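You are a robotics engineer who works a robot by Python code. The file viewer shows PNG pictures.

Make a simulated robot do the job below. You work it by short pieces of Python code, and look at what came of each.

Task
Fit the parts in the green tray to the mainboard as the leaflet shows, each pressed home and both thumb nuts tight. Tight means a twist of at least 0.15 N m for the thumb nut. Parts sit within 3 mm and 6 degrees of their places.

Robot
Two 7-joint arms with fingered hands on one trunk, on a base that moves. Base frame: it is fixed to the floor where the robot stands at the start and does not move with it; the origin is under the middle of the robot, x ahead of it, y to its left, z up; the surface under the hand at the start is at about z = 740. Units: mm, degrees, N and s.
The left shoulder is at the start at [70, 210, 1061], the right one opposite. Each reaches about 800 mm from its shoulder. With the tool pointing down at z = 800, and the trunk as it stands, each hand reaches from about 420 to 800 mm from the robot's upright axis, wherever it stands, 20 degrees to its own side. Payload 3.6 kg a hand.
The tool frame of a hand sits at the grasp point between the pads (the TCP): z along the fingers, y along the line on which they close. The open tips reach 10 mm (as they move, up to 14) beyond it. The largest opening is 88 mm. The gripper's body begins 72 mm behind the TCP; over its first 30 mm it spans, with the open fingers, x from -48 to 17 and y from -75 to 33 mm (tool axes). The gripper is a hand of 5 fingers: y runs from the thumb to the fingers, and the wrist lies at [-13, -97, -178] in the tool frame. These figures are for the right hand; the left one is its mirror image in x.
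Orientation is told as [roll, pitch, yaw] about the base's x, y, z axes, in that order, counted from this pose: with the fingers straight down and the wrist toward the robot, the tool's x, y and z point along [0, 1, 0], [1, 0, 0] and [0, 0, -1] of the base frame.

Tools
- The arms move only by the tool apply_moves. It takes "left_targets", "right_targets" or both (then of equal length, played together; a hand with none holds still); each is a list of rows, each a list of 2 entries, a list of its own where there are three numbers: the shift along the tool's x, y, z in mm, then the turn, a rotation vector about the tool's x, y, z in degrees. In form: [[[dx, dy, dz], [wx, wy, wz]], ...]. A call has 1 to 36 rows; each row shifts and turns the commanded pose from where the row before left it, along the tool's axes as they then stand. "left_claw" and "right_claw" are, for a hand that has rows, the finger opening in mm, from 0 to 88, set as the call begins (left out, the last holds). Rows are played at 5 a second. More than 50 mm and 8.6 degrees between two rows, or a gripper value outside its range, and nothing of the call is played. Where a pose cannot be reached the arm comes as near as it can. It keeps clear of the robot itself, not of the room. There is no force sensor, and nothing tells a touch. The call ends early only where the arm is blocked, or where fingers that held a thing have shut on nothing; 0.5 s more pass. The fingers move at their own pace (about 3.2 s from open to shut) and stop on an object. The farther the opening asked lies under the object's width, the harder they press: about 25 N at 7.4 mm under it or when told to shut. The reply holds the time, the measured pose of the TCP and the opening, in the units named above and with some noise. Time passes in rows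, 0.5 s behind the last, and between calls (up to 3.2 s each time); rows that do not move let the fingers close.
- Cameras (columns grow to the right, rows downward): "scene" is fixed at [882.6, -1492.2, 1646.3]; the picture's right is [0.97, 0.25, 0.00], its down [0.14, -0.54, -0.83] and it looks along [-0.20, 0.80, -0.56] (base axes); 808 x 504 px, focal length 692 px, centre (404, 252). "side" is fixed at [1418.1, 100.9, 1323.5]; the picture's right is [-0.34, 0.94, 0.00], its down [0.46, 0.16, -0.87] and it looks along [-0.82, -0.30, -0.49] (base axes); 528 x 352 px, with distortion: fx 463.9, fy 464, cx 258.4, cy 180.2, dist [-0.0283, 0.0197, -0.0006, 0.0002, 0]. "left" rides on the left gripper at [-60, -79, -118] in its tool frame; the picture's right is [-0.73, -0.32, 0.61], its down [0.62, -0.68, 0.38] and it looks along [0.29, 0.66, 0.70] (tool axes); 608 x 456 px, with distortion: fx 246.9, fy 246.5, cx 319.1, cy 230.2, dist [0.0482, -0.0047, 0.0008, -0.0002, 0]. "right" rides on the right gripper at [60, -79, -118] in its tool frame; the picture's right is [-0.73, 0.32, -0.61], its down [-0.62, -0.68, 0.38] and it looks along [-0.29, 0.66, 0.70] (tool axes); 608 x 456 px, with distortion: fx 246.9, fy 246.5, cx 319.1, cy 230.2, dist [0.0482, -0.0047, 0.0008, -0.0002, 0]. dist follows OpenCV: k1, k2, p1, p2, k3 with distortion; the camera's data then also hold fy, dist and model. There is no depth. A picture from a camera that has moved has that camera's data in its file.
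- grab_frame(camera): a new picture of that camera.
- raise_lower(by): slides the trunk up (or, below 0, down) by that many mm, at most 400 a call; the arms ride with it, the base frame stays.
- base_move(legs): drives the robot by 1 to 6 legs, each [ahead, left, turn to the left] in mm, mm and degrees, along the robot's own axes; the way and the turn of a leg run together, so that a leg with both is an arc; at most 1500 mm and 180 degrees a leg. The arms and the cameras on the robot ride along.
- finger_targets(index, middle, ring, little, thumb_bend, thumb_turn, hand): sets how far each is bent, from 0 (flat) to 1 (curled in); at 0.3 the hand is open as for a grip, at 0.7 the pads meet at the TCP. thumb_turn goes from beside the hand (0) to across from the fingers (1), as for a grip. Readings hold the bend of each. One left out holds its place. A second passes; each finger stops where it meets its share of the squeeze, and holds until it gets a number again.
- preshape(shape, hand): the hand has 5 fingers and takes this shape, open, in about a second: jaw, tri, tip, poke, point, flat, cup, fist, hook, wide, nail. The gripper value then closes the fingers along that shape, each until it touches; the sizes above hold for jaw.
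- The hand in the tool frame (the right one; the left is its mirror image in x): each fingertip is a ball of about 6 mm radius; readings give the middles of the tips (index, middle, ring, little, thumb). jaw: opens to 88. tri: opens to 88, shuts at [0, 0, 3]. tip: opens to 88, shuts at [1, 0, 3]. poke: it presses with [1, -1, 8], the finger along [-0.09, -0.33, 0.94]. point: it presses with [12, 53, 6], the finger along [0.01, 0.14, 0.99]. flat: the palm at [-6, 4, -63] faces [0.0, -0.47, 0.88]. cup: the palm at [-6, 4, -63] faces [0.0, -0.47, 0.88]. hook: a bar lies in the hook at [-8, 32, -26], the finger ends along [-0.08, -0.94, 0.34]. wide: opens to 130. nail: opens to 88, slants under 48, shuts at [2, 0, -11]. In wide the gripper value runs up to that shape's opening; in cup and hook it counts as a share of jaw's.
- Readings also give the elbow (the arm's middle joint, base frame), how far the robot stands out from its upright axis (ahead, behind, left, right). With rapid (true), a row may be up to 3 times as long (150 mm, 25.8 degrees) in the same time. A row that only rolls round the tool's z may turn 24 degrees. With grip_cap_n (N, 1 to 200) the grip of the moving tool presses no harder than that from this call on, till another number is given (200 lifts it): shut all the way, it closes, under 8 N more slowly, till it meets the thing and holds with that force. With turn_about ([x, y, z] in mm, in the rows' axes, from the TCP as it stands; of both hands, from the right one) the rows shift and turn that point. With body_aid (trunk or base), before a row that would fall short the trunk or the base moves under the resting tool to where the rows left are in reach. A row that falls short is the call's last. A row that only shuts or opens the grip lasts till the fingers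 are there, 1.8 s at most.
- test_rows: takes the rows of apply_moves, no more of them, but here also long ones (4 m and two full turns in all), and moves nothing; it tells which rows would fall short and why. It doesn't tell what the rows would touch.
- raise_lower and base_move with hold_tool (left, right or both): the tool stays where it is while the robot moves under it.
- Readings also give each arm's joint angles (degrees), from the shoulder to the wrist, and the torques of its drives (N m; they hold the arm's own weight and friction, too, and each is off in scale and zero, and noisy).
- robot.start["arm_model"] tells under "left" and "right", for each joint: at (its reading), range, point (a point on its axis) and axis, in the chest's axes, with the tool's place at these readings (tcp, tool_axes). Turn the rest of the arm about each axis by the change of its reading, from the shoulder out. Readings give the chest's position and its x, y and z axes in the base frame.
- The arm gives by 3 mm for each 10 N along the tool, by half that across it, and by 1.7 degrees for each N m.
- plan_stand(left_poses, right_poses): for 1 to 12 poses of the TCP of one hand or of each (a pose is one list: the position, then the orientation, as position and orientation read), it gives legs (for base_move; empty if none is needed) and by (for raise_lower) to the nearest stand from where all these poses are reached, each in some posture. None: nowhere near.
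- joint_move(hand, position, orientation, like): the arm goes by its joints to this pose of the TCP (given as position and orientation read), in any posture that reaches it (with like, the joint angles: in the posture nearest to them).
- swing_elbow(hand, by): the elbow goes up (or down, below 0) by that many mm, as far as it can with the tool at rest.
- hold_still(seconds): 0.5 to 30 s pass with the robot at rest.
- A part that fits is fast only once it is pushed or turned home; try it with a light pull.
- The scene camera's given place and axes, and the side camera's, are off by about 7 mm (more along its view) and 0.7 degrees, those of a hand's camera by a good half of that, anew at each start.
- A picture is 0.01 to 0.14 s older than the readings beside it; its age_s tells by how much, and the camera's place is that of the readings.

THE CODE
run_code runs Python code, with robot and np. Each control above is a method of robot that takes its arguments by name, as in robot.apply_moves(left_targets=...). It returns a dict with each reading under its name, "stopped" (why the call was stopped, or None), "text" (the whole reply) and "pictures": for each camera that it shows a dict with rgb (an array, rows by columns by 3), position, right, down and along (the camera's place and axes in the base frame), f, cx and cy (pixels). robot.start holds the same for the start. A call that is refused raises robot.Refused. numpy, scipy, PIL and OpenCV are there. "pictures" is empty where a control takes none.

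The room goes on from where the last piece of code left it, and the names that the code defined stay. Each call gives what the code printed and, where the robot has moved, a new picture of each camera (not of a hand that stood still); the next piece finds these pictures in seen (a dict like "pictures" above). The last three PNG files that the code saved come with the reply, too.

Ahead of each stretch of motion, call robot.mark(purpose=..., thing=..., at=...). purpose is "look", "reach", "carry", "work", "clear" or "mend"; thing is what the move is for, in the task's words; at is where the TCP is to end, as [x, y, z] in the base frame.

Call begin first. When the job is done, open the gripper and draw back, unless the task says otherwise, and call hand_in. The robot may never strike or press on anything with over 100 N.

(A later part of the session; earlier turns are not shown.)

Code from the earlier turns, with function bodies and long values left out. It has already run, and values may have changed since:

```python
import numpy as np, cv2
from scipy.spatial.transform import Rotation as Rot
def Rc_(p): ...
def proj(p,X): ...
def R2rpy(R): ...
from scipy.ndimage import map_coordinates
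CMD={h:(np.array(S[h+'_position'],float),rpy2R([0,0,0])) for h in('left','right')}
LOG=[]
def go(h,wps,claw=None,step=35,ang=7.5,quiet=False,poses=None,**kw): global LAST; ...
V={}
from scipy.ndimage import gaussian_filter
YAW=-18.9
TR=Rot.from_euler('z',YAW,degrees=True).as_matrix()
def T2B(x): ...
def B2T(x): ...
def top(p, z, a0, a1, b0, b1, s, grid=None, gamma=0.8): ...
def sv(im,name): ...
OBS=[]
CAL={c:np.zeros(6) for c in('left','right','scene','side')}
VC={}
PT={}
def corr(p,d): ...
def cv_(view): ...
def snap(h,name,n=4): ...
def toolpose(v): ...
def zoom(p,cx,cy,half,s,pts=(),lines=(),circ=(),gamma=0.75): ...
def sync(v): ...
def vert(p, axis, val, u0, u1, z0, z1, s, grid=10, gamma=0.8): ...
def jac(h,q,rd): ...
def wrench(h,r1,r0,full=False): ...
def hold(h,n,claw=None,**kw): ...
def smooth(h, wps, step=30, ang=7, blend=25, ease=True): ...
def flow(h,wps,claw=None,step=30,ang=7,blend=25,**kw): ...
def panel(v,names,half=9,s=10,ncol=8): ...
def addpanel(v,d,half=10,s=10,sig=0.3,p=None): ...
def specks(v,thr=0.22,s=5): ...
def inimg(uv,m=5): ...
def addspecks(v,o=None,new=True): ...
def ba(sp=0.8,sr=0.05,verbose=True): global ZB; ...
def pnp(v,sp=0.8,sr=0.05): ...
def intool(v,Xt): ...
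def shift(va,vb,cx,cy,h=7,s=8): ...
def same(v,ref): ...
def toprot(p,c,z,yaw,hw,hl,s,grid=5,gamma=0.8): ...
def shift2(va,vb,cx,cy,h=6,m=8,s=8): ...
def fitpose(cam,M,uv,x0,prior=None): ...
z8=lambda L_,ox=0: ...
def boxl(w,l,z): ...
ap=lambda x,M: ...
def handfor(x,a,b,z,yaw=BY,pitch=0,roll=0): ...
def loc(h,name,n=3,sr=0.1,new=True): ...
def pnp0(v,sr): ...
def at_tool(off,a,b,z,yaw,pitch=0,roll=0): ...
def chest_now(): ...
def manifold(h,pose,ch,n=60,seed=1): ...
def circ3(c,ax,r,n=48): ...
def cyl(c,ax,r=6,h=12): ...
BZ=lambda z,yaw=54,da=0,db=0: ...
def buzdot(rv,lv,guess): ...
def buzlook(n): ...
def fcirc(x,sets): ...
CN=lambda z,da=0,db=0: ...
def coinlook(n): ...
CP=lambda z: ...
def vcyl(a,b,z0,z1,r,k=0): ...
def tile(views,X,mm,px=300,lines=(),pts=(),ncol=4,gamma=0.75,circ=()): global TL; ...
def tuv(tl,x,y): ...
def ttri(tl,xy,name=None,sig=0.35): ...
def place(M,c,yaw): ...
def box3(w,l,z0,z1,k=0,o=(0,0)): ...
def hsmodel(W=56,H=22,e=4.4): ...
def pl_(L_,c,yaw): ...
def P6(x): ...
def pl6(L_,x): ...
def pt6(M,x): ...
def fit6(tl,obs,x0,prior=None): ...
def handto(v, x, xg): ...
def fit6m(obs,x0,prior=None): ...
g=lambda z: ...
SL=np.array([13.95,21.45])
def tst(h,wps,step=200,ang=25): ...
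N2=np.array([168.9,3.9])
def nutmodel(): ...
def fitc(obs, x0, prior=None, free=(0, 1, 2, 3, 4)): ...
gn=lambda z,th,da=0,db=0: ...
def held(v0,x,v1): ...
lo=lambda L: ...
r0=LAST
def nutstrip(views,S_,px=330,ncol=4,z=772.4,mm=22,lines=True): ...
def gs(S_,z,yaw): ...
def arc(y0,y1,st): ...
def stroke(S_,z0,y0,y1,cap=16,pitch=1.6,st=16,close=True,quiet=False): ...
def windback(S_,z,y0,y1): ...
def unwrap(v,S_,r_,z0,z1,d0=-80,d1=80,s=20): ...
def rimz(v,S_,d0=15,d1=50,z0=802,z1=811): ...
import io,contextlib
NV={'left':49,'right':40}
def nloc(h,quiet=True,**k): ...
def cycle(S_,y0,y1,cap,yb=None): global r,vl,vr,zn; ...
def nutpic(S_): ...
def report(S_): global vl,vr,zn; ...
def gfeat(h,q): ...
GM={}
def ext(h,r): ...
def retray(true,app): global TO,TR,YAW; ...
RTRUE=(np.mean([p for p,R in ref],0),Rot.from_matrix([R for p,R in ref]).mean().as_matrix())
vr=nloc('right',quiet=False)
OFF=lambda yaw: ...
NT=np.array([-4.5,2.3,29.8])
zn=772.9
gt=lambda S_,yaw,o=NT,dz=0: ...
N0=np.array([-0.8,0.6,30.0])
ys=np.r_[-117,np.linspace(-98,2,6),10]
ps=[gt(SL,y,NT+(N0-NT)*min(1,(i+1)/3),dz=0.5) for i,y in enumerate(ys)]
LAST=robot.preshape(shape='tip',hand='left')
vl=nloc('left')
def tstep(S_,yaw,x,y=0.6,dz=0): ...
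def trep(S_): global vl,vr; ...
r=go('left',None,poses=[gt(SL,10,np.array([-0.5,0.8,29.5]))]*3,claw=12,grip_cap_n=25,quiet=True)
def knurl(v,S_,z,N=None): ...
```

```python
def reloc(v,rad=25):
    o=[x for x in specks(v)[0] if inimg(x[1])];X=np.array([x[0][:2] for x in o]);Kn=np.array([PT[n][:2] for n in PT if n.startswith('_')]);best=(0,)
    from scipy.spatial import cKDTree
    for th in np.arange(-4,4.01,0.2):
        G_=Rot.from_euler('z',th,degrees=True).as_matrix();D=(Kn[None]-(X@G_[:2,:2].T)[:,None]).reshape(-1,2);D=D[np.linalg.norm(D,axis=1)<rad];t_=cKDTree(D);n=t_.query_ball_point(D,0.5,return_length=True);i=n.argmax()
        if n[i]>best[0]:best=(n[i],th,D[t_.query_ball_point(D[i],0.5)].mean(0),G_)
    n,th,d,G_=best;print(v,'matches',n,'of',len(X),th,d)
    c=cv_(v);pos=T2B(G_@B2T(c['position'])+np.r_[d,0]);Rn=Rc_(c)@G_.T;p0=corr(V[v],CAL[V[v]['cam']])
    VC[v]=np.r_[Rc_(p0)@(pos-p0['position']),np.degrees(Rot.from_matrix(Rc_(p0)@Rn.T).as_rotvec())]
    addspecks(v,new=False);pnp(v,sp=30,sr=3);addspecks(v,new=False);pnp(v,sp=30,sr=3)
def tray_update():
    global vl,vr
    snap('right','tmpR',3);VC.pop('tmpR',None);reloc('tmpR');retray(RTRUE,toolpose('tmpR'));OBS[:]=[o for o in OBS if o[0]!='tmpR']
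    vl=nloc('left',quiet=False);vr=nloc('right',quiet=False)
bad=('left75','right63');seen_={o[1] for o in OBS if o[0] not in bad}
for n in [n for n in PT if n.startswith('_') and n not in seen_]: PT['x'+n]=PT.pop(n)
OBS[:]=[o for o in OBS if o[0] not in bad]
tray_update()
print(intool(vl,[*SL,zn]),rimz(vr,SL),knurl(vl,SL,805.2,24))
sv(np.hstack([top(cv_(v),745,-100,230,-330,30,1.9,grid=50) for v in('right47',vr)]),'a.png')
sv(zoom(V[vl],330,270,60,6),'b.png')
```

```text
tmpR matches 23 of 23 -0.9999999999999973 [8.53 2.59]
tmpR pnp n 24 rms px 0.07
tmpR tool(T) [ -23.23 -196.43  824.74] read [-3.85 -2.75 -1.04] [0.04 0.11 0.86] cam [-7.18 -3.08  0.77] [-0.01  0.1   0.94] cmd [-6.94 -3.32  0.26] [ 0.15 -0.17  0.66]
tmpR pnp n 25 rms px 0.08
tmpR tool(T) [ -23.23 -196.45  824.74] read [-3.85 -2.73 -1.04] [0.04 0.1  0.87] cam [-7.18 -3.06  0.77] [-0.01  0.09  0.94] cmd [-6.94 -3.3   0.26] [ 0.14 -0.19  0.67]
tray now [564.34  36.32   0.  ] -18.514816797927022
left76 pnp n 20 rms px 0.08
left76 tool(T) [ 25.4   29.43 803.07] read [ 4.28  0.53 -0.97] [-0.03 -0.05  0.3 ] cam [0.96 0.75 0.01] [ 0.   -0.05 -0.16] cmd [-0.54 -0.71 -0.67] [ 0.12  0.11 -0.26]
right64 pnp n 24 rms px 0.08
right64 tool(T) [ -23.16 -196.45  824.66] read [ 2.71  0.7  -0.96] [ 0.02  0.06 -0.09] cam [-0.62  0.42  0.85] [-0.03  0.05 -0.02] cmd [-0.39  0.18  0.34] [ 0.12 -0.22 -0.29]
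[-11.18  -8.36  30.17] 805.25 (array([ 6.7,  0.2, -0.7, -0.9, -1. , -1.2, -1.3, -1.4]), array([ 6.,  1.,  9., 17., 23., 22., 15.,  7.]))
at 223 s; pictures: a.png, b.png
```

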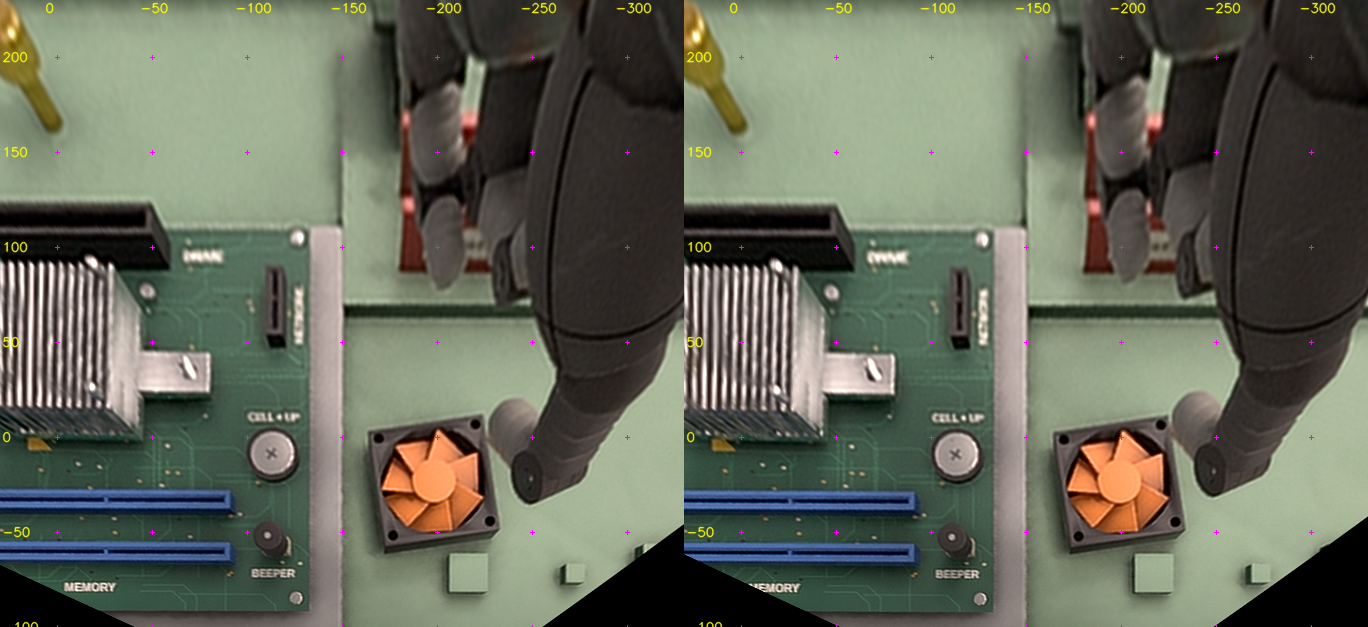

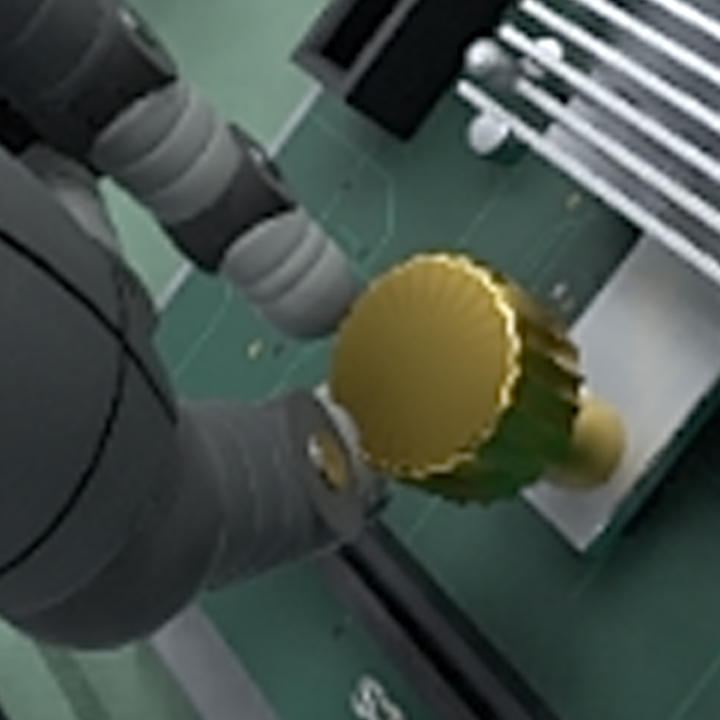

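```python
def polar(v,S_,z,t0=-200,t1=160,r0=8.5,r1=13.5,sx=3.8,sy=16):
    c=cv_(v);t=np.radians(np.arange(t0,t1,1/sx));rr=np.arange(r1,r0,-1/sy);T_,R_=np.meshgrid(t,rr)
    uv=proj(c,T2B(np.c_[S_[0]+(R_*np.cos(T_)).ravel(),S_[1]+(R_*np.sin(T_)).ravel(),np.full(T_.size,z)])).astype(np.float32)
    im=cv2.remap(V[v]['rgbf'].astype(np.float32),uv[:,0].reshape(T_.shape),uv[:,1].reshape(T_.shape),cv2.INTER_CUBIC).clip(0,255)
    im=(255*(im/np.percentile(im,99)).clip(0,1)**0.7).astype(np.uint8).copy()
    for a in range(t0+5,t1,15):x=int((a-t0)*sx);cv2.line(im,(x,im.shape[0]-12),(x,im.shape[0]),(255,0,255))
    cv2.putText(im,v,(2,12),0,0.45,(255,255,255),1,cv2.LINE_AA);return im
sv(np.vstack([polar('left%d'%k,SL,805.2) for k in(57,61,62,68,69,70,71,72,73,74,76)]),'a.png')
```

```text
at 223 s; pictures: a.png
```

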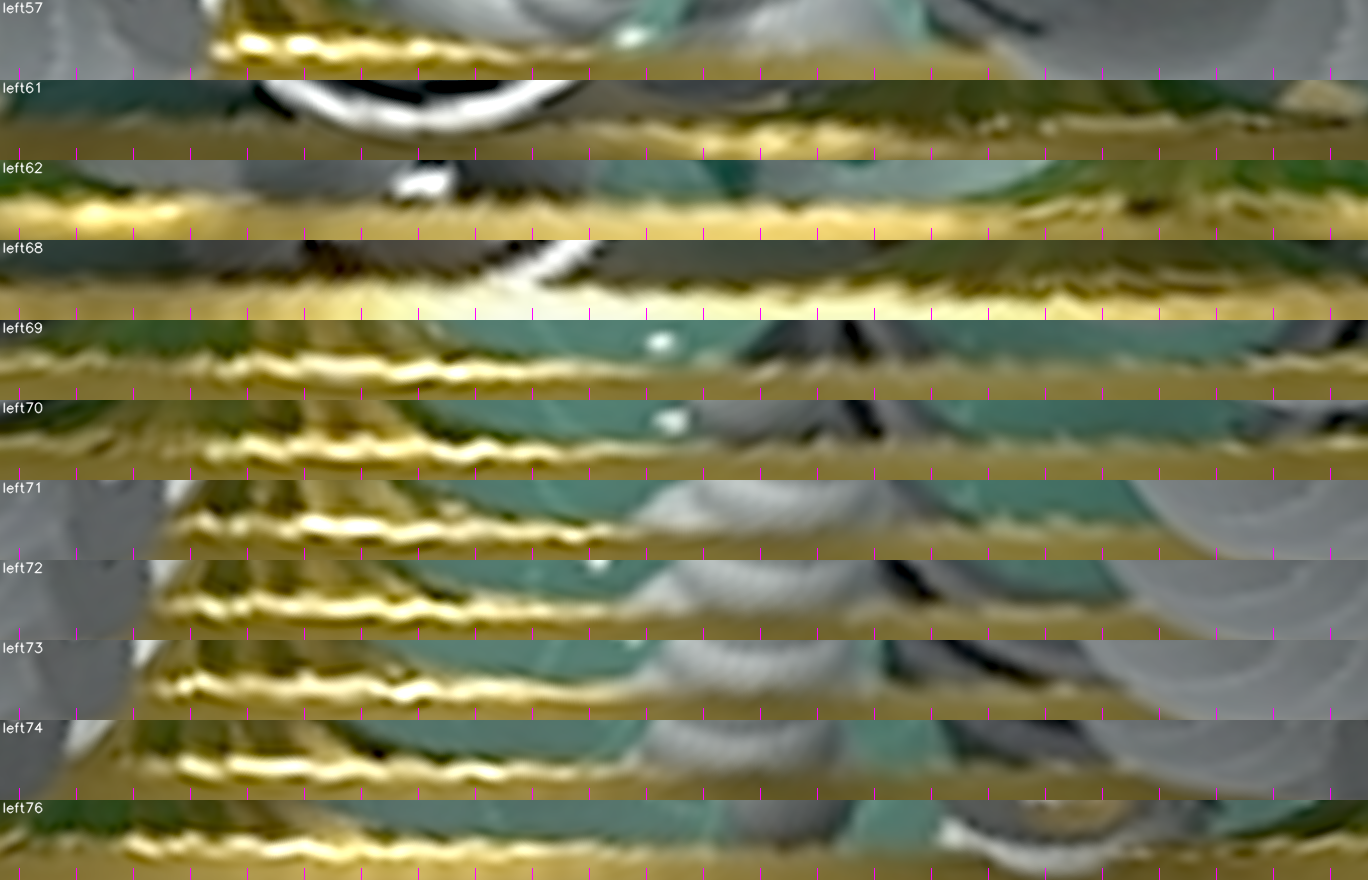

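```python
sv(np.vstack([polar('left%d'%k,SL,805.2,t0=-20,t1=280,sx=4.6,sy=22) for k in(55,56,59,61,62,63,64,65,66,67,68,70)]),'a.png')
J=jac('left',LAST['left_joint angles'],LAST);Rt=TR.T@CMD['left'][1]
print(np.vstack([Rt.T@J[:3],Rt.T@J[3:]]).round(3))
for x in LOG[-16:]:
    r=x[2];print(r['t'],r['left_orientation'][2],(np.array(r['left_joint torques'])-gfeat('left',r['left_joint angles'])@GM['left']).round(2),r['left_fingertips'][4])
c=cv_(vl);p,R=toolpose(vl)
sv(zoom(c,330,270,60,6,circ=[(p+R@np.array(t),6) for t in([-0.5,6,3],[0,-7,3],[7,-10,3])]),'b.png')
```

```text
[[ 0.09  0.33 -0.07 -0.38 -0.09 -0.18 -0.03]
 [ 0.24 -0.1   0.26 -0.21 -0.12  0.07  0.01]
 [-0.4  -0.   -0.36 -0.02  0.06 -0.05 -0.01]
 [-0.95 -0.06 -0.99  0.12  0.68 -0.44 -0.  ]
 [ 0.32 -0.17 -0.14 -0.33 -0.66 -0.71 -0.61]
 [-0.   -0.98  0.08  0.94 -0.32  0.55 -0.79]]
198.5 -29.4 [ 0.49  1.4   0.38 -1.06 -1.07 -0.8  -0.19] [-5.4, -11.3, 2.2]
200.4 -99.4 [ 0.77  0.25  0.92 -1.85 -0.05  0.61 -0.15] [-7.8, -7.0, 1.9]
202.7 -169.0 [-0.91 -0.47 -0.34  0.42  0.54 -0.52  0.03] [6.8, -17.3, 2.9]
203.6 -168.9 [-0.09 -0.01  0.11  0.51  0.47 -0.11  0.03] [-1.0, -22.8, 1.8]
205.4 -107.2 [-1.63 -0.08 -0.32  0.47  0.99 -0.11  0.02] [0.2, -22.6, 1.8]
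206.9 -107.7 [-1.02 -0.08 -0.45  0.7   1.17 -0.44 -0.02] [-0.3, -12.3, 1.6]
208.9 -119.6 [-2.45 -1.36 -0.85  0.9   1.15 -0.18  0.  ] [0.3, -11.7, 4.1]
209.9 -131.5 [-2.7  -0.85 -0.78  0.82  1.07 -0.66  0.02] [0.3, -11.7, 4.1]
210.8 -143.3 [-3.18 -0.09 -1.47  0.56  0.69 -1.21  0.07] [0.2, -10.6, 4.7]
214.2 -9.6 [-1.31  0.52  0.09 -0.3  -0.16  0.08  0.  ] [3.1, -20.5, 3.3]
216.5 -9.7 [-0.95  0.05  0.03 -0.08 -0.12  0.07 -0.01] [0.3, -20.7, 3.4]
218.4 -9.7 [-0.25  0.42  0.07 -0.51 -0.05  0.04  0.  ] [-0.3, -15.0, 2.6]
219.2 -16.2 [ 0.02  0.52  0.29 -0.26 -0.42  0.13 -0.02] [-1.6, -14.8, 1.9]
220.1 -23.2 [-1.52  0.95 -0.07 -0.72 -0.39 -0.08 -0.07] [-3.6, -15.7, 2.6]
220.9 -30.0 [-1.07  0.74  0.18 -0.42 -0.31 -0.2  -0.08] [-3.0, -13.6, 1.9]
222.0 -36.9 [-3.09 -0.61 -0.94  2.37  1.39  0.28  0.02] [4.4, 1.0, -4.0]
at 223 s; pictures: a.png, b.png
```

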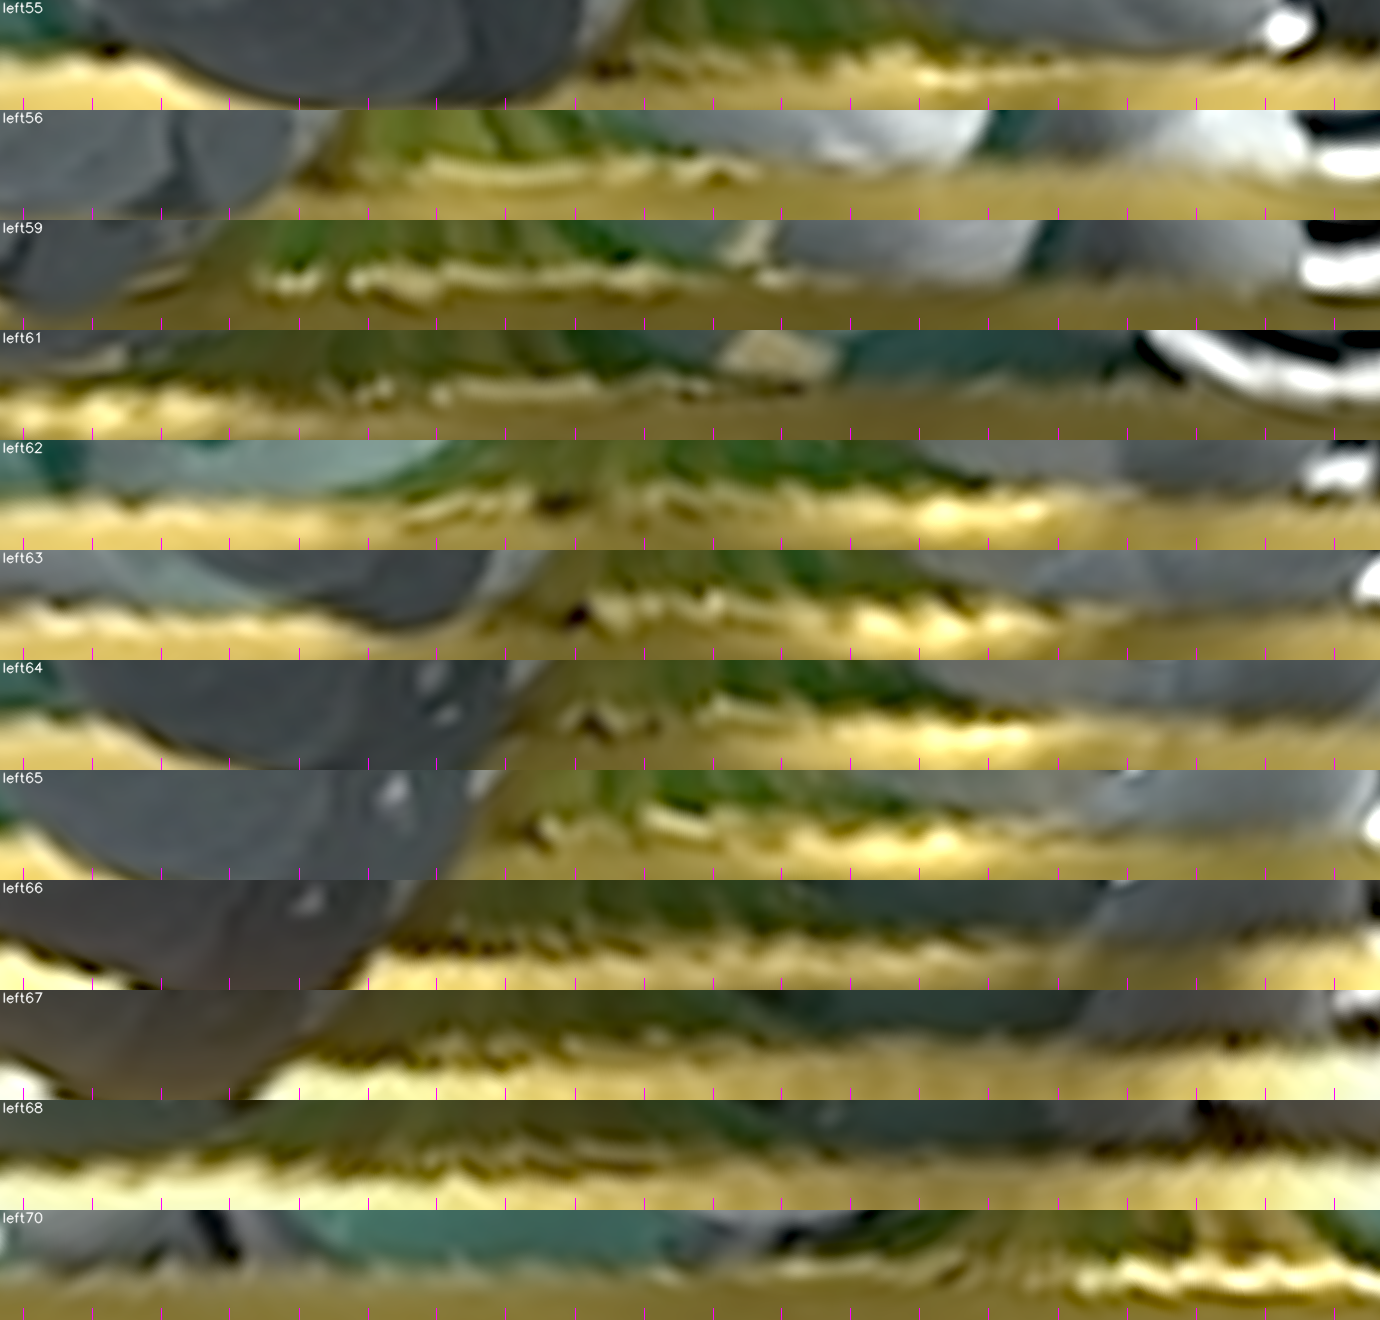

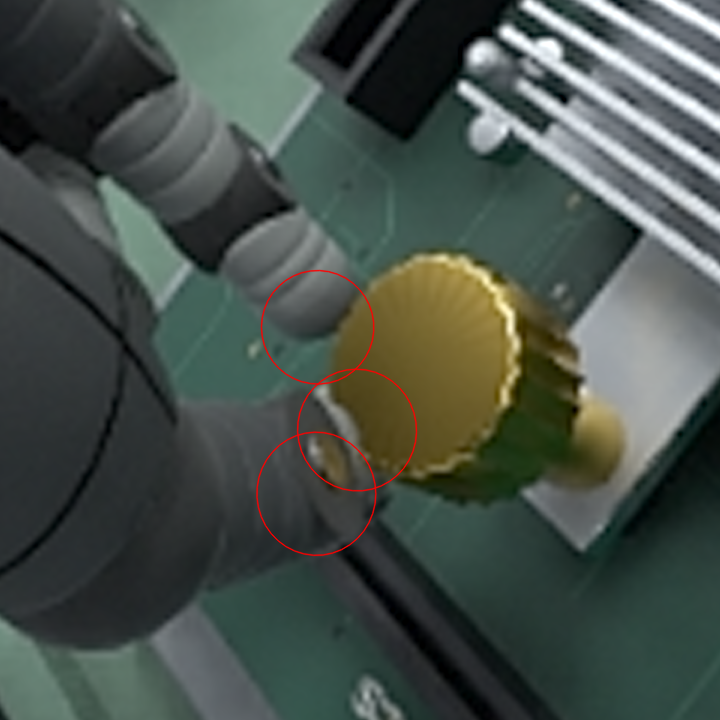

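```python
sync(vl)
robot.mark(purpose='mend',thing='thumb nut',at=gt(SL,10,N0)[0].round(0).tolist())
NC=np.array([-0.3,0.6,31.5])
r=go('left',None,poses=[gt(SL,-18,np.array([-9,-3,30.5])),gt(SL,-12,np.array([-4,0,31.])),gt(SL,3,NC),gt(SL,10,NC)],claw=34,grip_cap_n=200,quiet=True)
vl=nloc('left');print(intool(vl,[*SL,zn]));sync(vl)
r=go('left',None,poses=[gt(SL,10,NC)]*4,claw=13,grip_cap_n=12,quiet=True);r0=r;trep(SL)
for dz in(-2.5,-5,-7.5):
    r=go('left',None,poses=[gt(SL,10,NC,dz)],quiet=True);trep(SL)
    t_=np.array(r['left_fingertips']);zt=B2T(toolpose(vl)[0])[2];print('   dz',dz,'Fz',wrench('left',r,r0).round(1),'tips z',zt-t_[[0,4],2])
    if zt-t_[[0,4],2].mean()<799.3:break
nutpic(SL)
```

```text
Traceback (most recent call last):
  File "code129", line 4, in <module>
    r=go('left',None,poses=[gt(SL,-18,np.array([-9,-3,30.5])),gt(SL,-12,np.array([-4,0,31.])),gt(SL,3,NC),gt(SL,10,NC)],claw=34,grip_cap_n=200,quiet=True)
  File "code5", line 36, in go
    r=robot.apply_moves(**a,**kw);CMD[h]=poses[-1];LAST=r;LOG.append((h,CMD[h],r))
Refused: row 3 steps farther than a row can; nothing moved
at 223 s; pictures: scene, side
```

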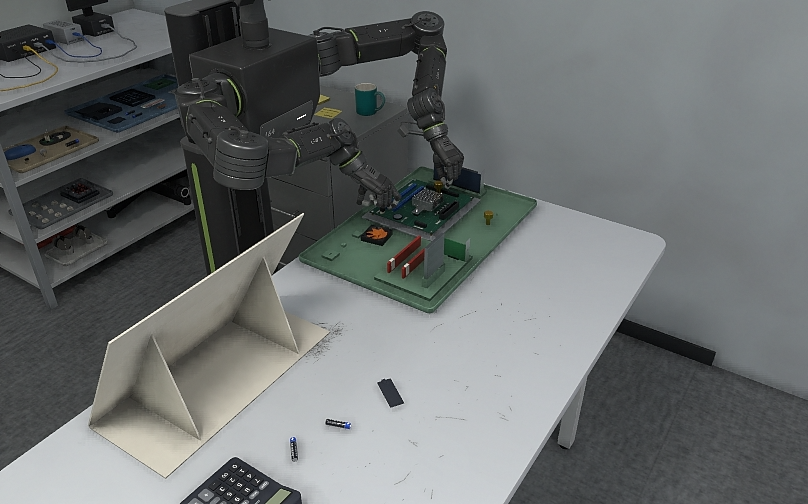

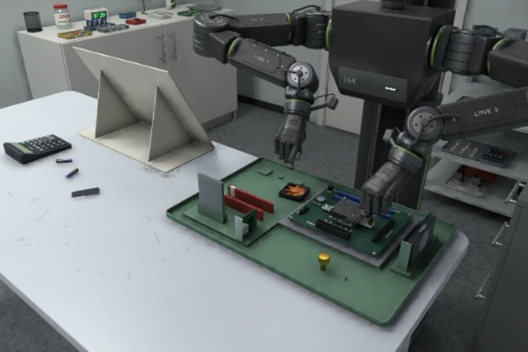

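```python
r=go('left',None,poses=[gt(SL,-18,np.array([-11.5,-4,30.5])),gt(SL,-12,np.array([-10,0.5,31.])),gt(SL,-4,np.array([-5,0.6,31.5])),gt(SL,4,np.array([-1.5,0.6,31.5])),gt(SL,10,NC)],claw=34,grip_cap_n=200,quiet=True)
vl=nloc('left');print(intool(vl,[*SL,zn]));sync(vl)
r=go('left',None,poses=[gt(SL,10,NC)]*4,claw=13,grip_cap_n=12,quiet=True);r0=r;trep(SL)
t_=np.array(r['left_fingertips']);zt=B2T(toolpose(vl)[0])[2];print('tips z',zt-t_[[0,4],2])
for dz in(-2.5,-5,-7.5):
    r=go('left',None,poses=[gt(SL,10,NC,dz)],quiet=True);trep(SL)
    t_=np.array(r['left_fingertips']);zt=B2T(toolpose(vl)[0])[2];print('   dz',dz,'Fz',wrench('left',r,r0).round(1),'tips z',zt-t_[[0,4],2])
    if zt-t_[[0,4],2].mean()<799.3:break
nutpic(SL)
```

```text
left77 pnp n 23 rms px 0.07 | tool [ 12.46  19.94 804.19] cmd- [0.85 1.7  0.21]
[ 1.26  1.82 31.29]
t 225.7 left78 right65 yaw 10 nut [-0.6  0.7 31.5] idx [-1.4, 14.4, 1.9] th [-0.1, -15.1, 2.4] F tool [ 0.9 -0.4 -1.1] Mz 0.07 tau [-0.5, 0.19, -0.16] R [ -23.5 -196.9] [0.63, 0.95, 0.97, 0.98, 0.6, 1.0]
tips z [802.5 802. ]
t 226.5 left79 right66 yaw 10 nut [-0.5  0.7 30.8] idx [-1.4, 14.4, 1.9] th [-0.1, -15.1, 2.4] F tool [ 1.9  0.1 -6. ] Mz -0.0 tau [0.13, 0.32, -0.12] R [ -23.9 -197.1] [0.63, 1.0, 1.0, 1.0, 0.61, 1.0]
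   dz -2.5 Fz [0.7 0.6 4.6] tips z [801.75 801.25]
t 227.0 left80 right67 yaw 10 nut [-0.2  0.7 30.2] idx [-1.4, 14.4, 1.9] th [-0.1, -15.1, 2.4] F tool [  2.7  -1.1 -11.6] Mz -0.05 tau [0.45, 0.43, -0.09] R [ -24.1 -197.2] [0.63, 1.0, 1.0, 1.0, 0.61, 1.0]
   dz -5 Fz [-0.5  1.1 10. ] tips z [801.16 800.66]
t 227.5 left81 right68 yaw 10 nut [-0.   0.8 29.3] idx [-1.4, 14.4, 1.9] th [-0.1, -15.1, 2.4] F tool [  1.8   0.4 -16.5] Mz -0.04 tau [1.18, 0.41, -0.18] R [ -24.3 -197.4] [0.63, 1.0, 1.0, 1.0, 0.61, 1.0]
   dz -7.5 Fz [ 1.1  0.7 15. ] tips z [800.29 799.79]
at 228 s; pictures: scene, left, side, a.png
```

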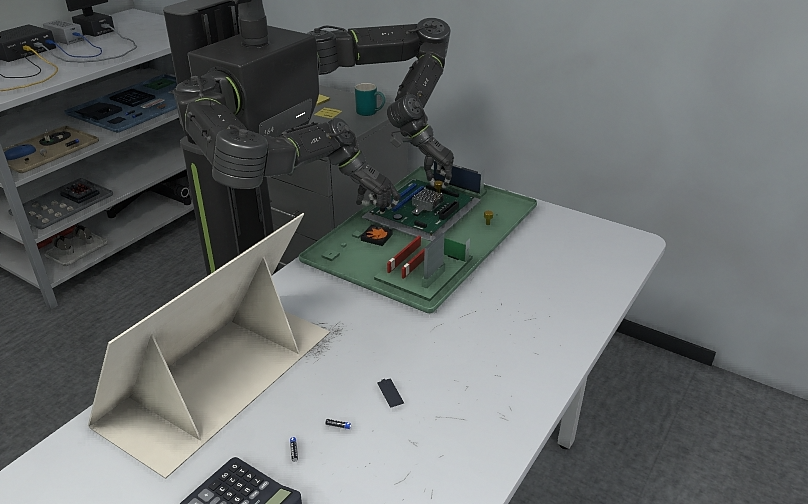

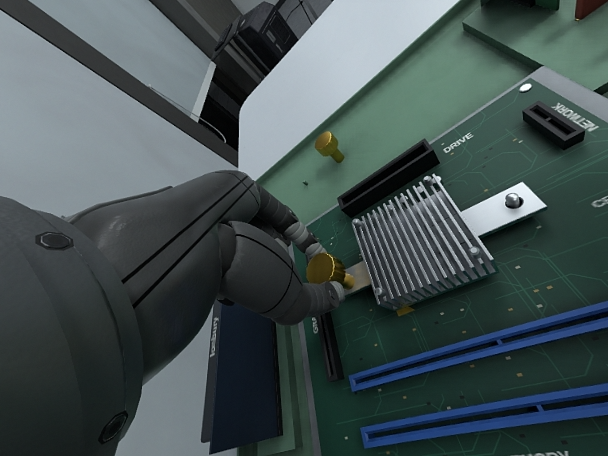

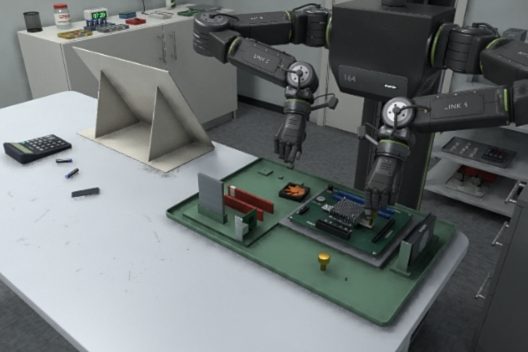

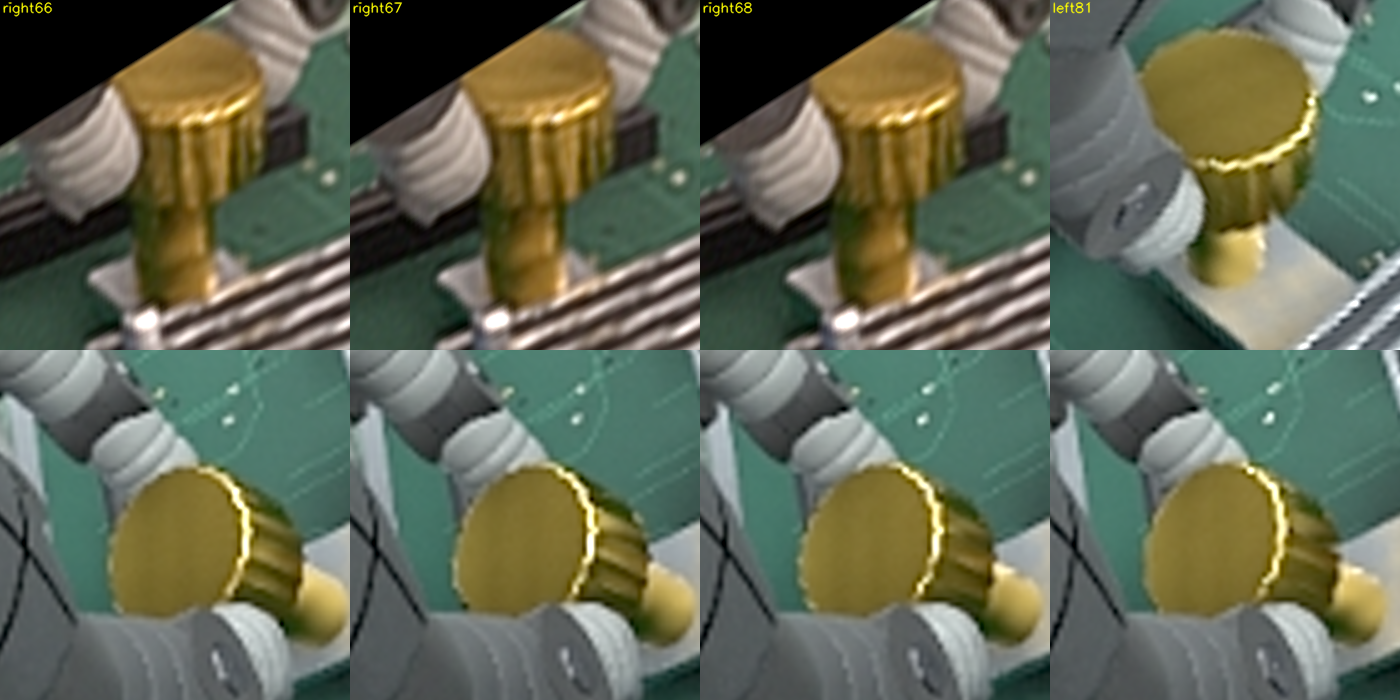

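```python
def phase(v,S_,z=805.2):
    a,b=knurl(v,S_,z,24);f=(b[3:6]*np.exp(1j*np.radians(a[3:6]*24))).sum();return round(float(np.degrees(np.angle(f))/24),1),int(abs(f))
print([phase('left%d'%k,SL) for k in range(76,82)])
robot.mark(purpose='work',thing='thumb nut',at=gt(SL,-30,N0)[0].round(0).tolist())
r=go('left',None,poses=[gt(SL,yaw,np.array([x,0.7,31.5]),dz) for yaw,x,dz in((9,-0.4,-2.5),(2,-1.5,-1.5),(-5,-2.6,-1.5),(-11,-3.5,-1.5))],quiet=True);trep(SL);print(phase(vl,SL))
nutpic(SL)
```

```text
[(-1.0, 61), (-2.0, 42), (-2.8, 44), (-2.9, 81), (-1.9, 53), (-1.9, 39)]
t 228.9 left82 right69 yaw -11 nut [-3.1  1.3 30.7] idx [0.1, 13.9, 3.8] th [-6.1, -13.9, 2.0] F tool [-1.5 -0.5 -2.8] Mz 0.11 tau [-0.45, -0.13, -0.27] R [ -23.6 -197.5] [0.63, 1.0, 1.0, 1.0, 0.62, 0.98]
(-2.2, 80)
at 229 s; pictures: scene, left, side, a.png
```

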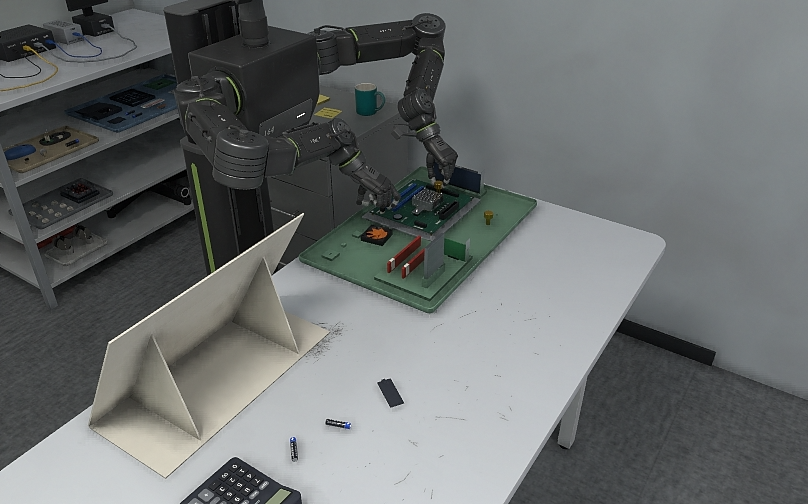

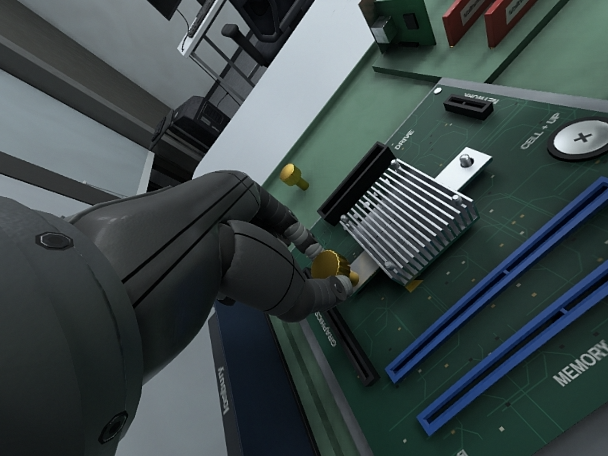

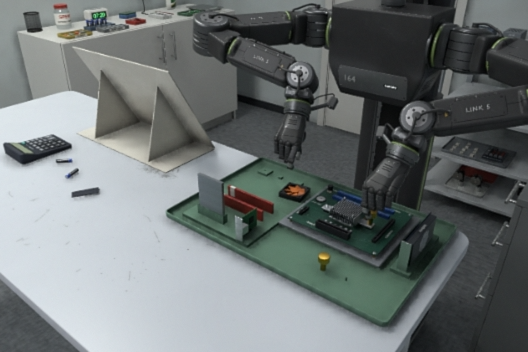

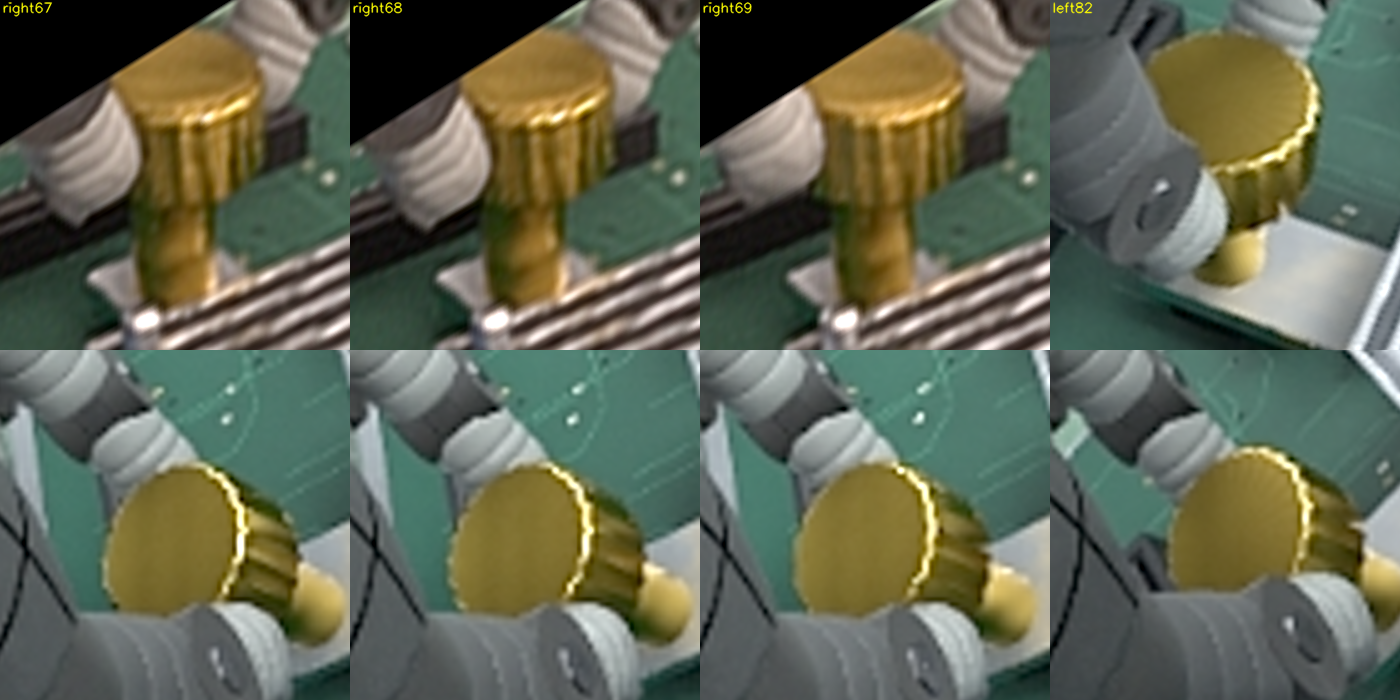

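```python
for yaw,x in((-18,-4.6),(-25,-5.5)):
    r=go('left',None,poses=[gt(SL,yaw,np.array([x,0.8,31.5]),-1.5)],quiet=True);Ft,m=trep(SL);print(phase(vl,SL))
    if np.hypot(*Ft[:2])>4 or m[5]>0.21 or r['left_fingertips'][4][0]>-6.5:break
nutpic(SL)
```

```text
t 229.8 left83 right70 yaw -18 nut [-6.6 -0.3 30.3] idx [-1.3, 11.0, 1.6] th [5.8, -8.9, 0.6] F tool [ 2.5  1.5 -3.8] Mz 0.02 tau [0.41, 0.41, -0.11] R [ -22.8 -196.7] [0.66, 1.0, 1.0, 1.0, 0.63, 1.0]
(-2.0, 42)
at 230 s; pictures: scene, left, side, a.png
```

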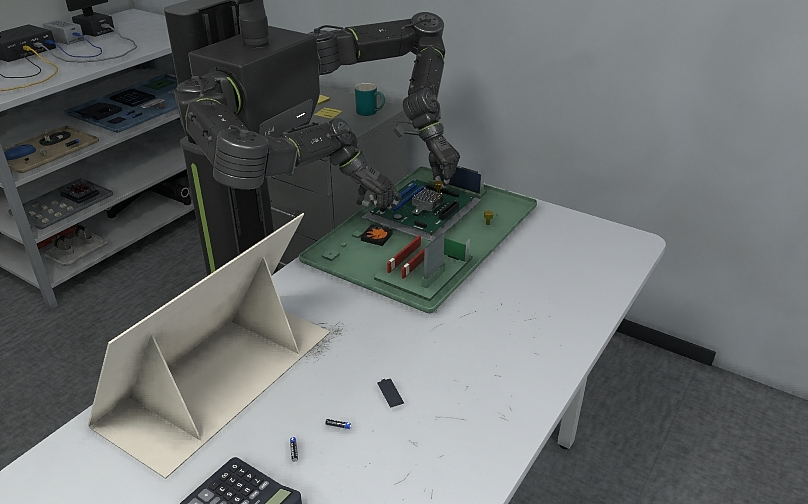

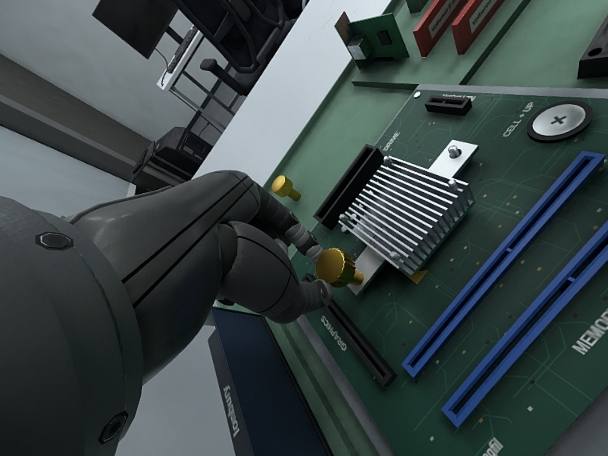

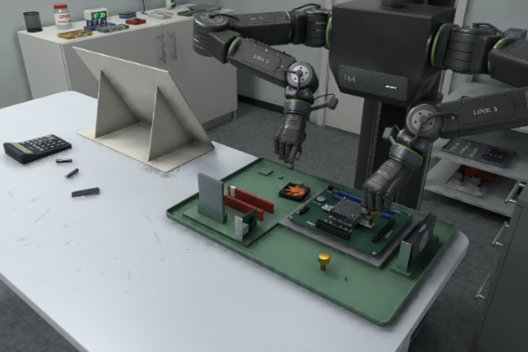

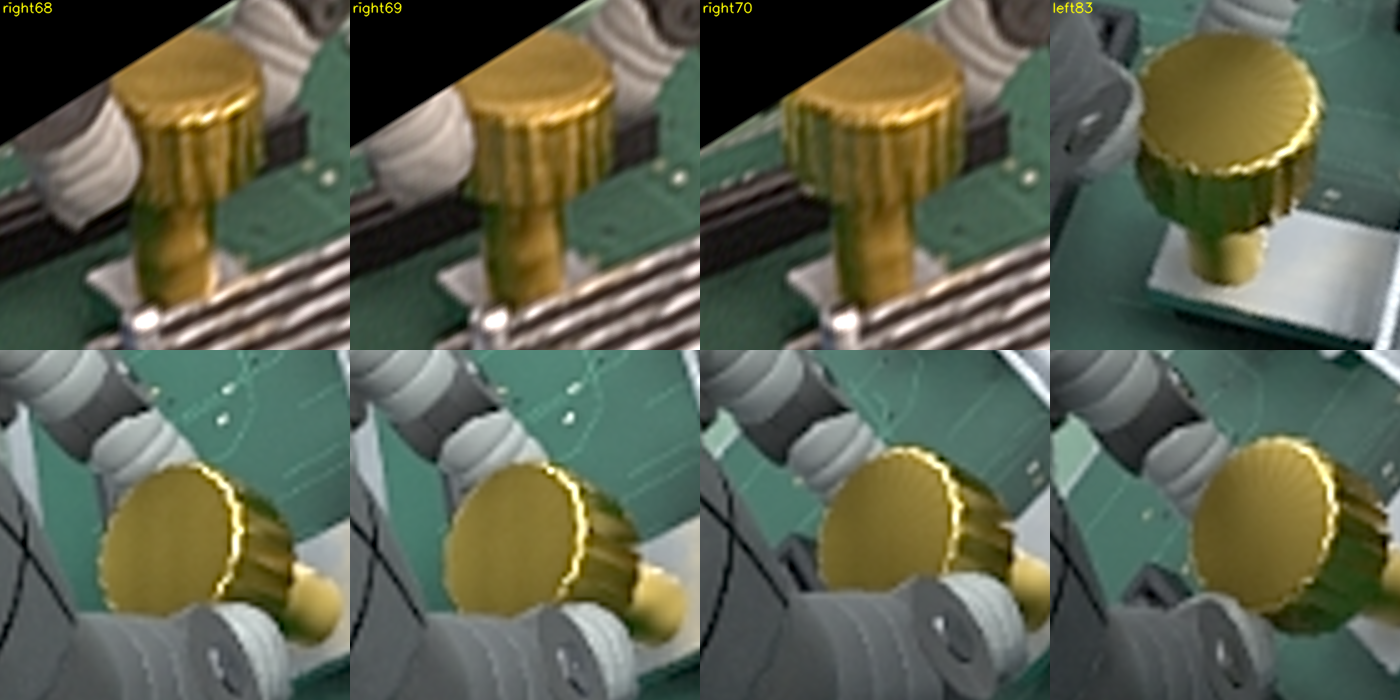

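```python
ps=[gt(SL,yaw,np.array([x,y,30.5])) for yaw,x,y in((-18,-5.5,0.8),(-11,-4,1),(-3,-1.5,0.7),(5,-0.4,0.7),(10,-0.4,0.7))]
r=go('left',None,poses=ps,claw=30,grip_cap_n=200,quiet=True)
vl=nloc('left');print(intool(vl,[*SL,zn]),phase(vl,SL));sync(vl)
g3=lambda S_,yaw,x,dz=0:gt(S_,yaw,np.array([x,0.7,30.5]),dz)
r=go('left',None,poses=[g3(SL,10,-0.4)]*5,claw=3,grip_cap_n=25,quiet=True);r0=r;trep(SL)
r=go('left',None,poses=[g3(SL,3,-1.4,-0.7),g3(SL,-4,-2.4,-1),g3(SL,-11,-3.3,-1)],quiet=True);Ft,m=trep(SL);print(phase(vl,SL))
if r['left_fingertips'][4][0]<-4.5:
    r=go('left',None,poses=[g3(SL,-17,-4.0,-1)],quiet=True);Ft,m=trep(SL);print(phase(vl,SL))
nutpic(SL)
```

```text
left84 pnp n 22 rms px 0.06 | tool [ 12.85  22.05 803.21] cmd- [ 0.34 -0.32  0.19]
[-0.83  1.01 30.31] (-1.7, 54)
t 233.1 left85 right71 yaw 10 nut [-0.9  1.4 30.6] idx [-0.3, 14.2, 3.3] th [0.1, -13.6, 2.3] F tool [ 1.8 -3.5 -0.9] Mz 0.05 tau [-1.22, 0.25, -0.08] R [ -23.8 -196.8] [0.63, 0.99, 0.99, 1.0, 0.63, 1.0]
t 234.3 left86 right72 yaw -11 nut [-3.3  1.7 30.1] idx [0.1, 12.4, 3.8] th [-6.2, -13.6, 1.5] F tool [-1.2 -4.1 -1.5] Mz 0.1 tau [-1.1, 0.09, -0.21] R [ -23.9 -197.3] [0.63, 1.0, 1.0, 1.0, 0.63, 0.98]
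(-2.9, 58)
t 235.1 left87 right73 yaw -17 nut [-4.   1.9 30.4] idx [0.1, 12.4, 3.8] th [-6.2, -13.6, 1.5] F tool [-1.7 -5.5 -0.3] Mz 0.14 tau [-1.48, 0.32, -0.23] R [ -23.8 -196.9] [0.63, 1.0, 1.0, 1.0, 0.63, 0.98]
(-2.8, 62)
at 235 s; pictures: scene, left, side, a.png
```

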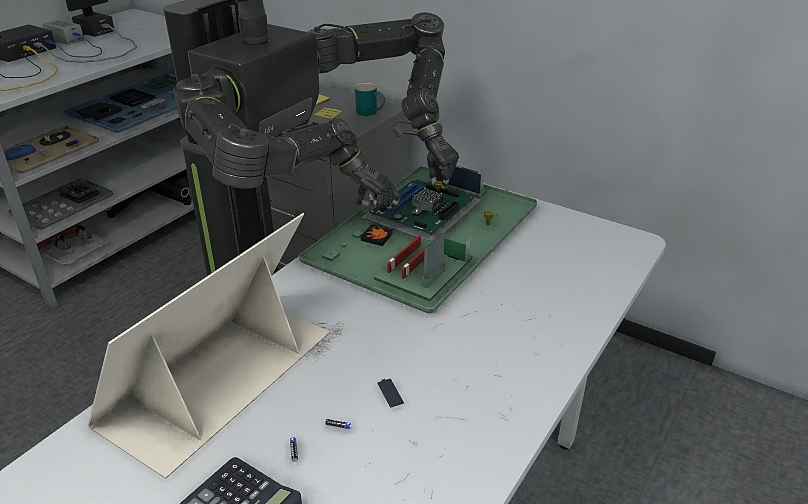

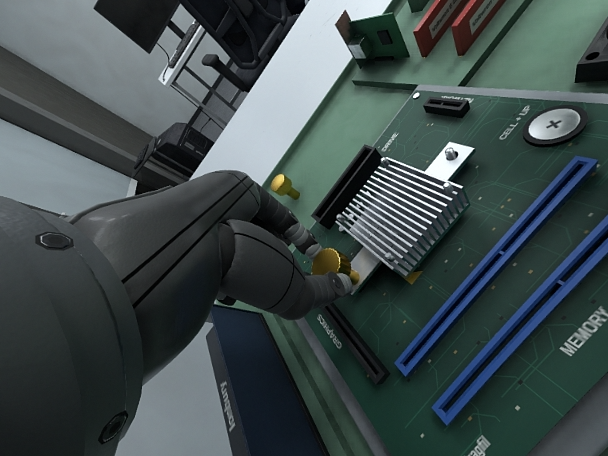

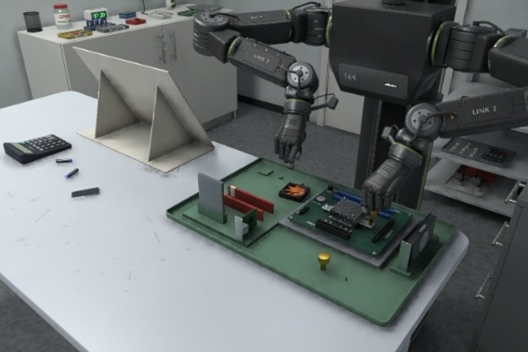

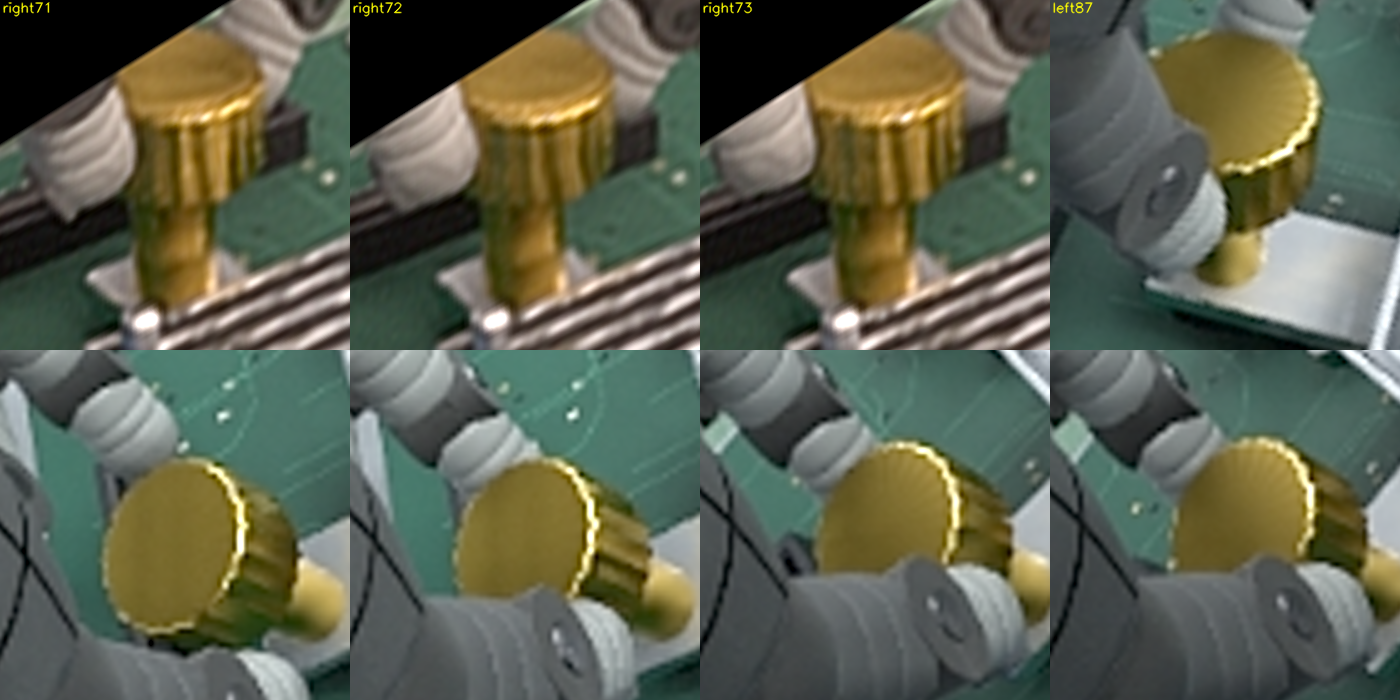

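```python
r=go('left',None,poses=[gt(SL,-19,np.array([-1.5,2.0,30.5]),-3.5)],quiet=True);Ft,m=trep(SL);print(phase(vl,SL))
nutpic(SL)
```

```text
t 235.7 left88 right74 yaw -19 nut [-3.1  2.  29.7] idx [0.4, 14.1, 2.7] th [-4.0, -13.5, 2.6] F tool [ 3.8 -2.8 -6.6] Mz 0.18 tau [0.11, 0.93, -0.18] R [ -23.5 -196.4] [0.63, 1.0, 1.0, 1.0, 0.63, 0.99]
(-5.1, 57)
at 236 s; pictures: scene, side, a.png
```

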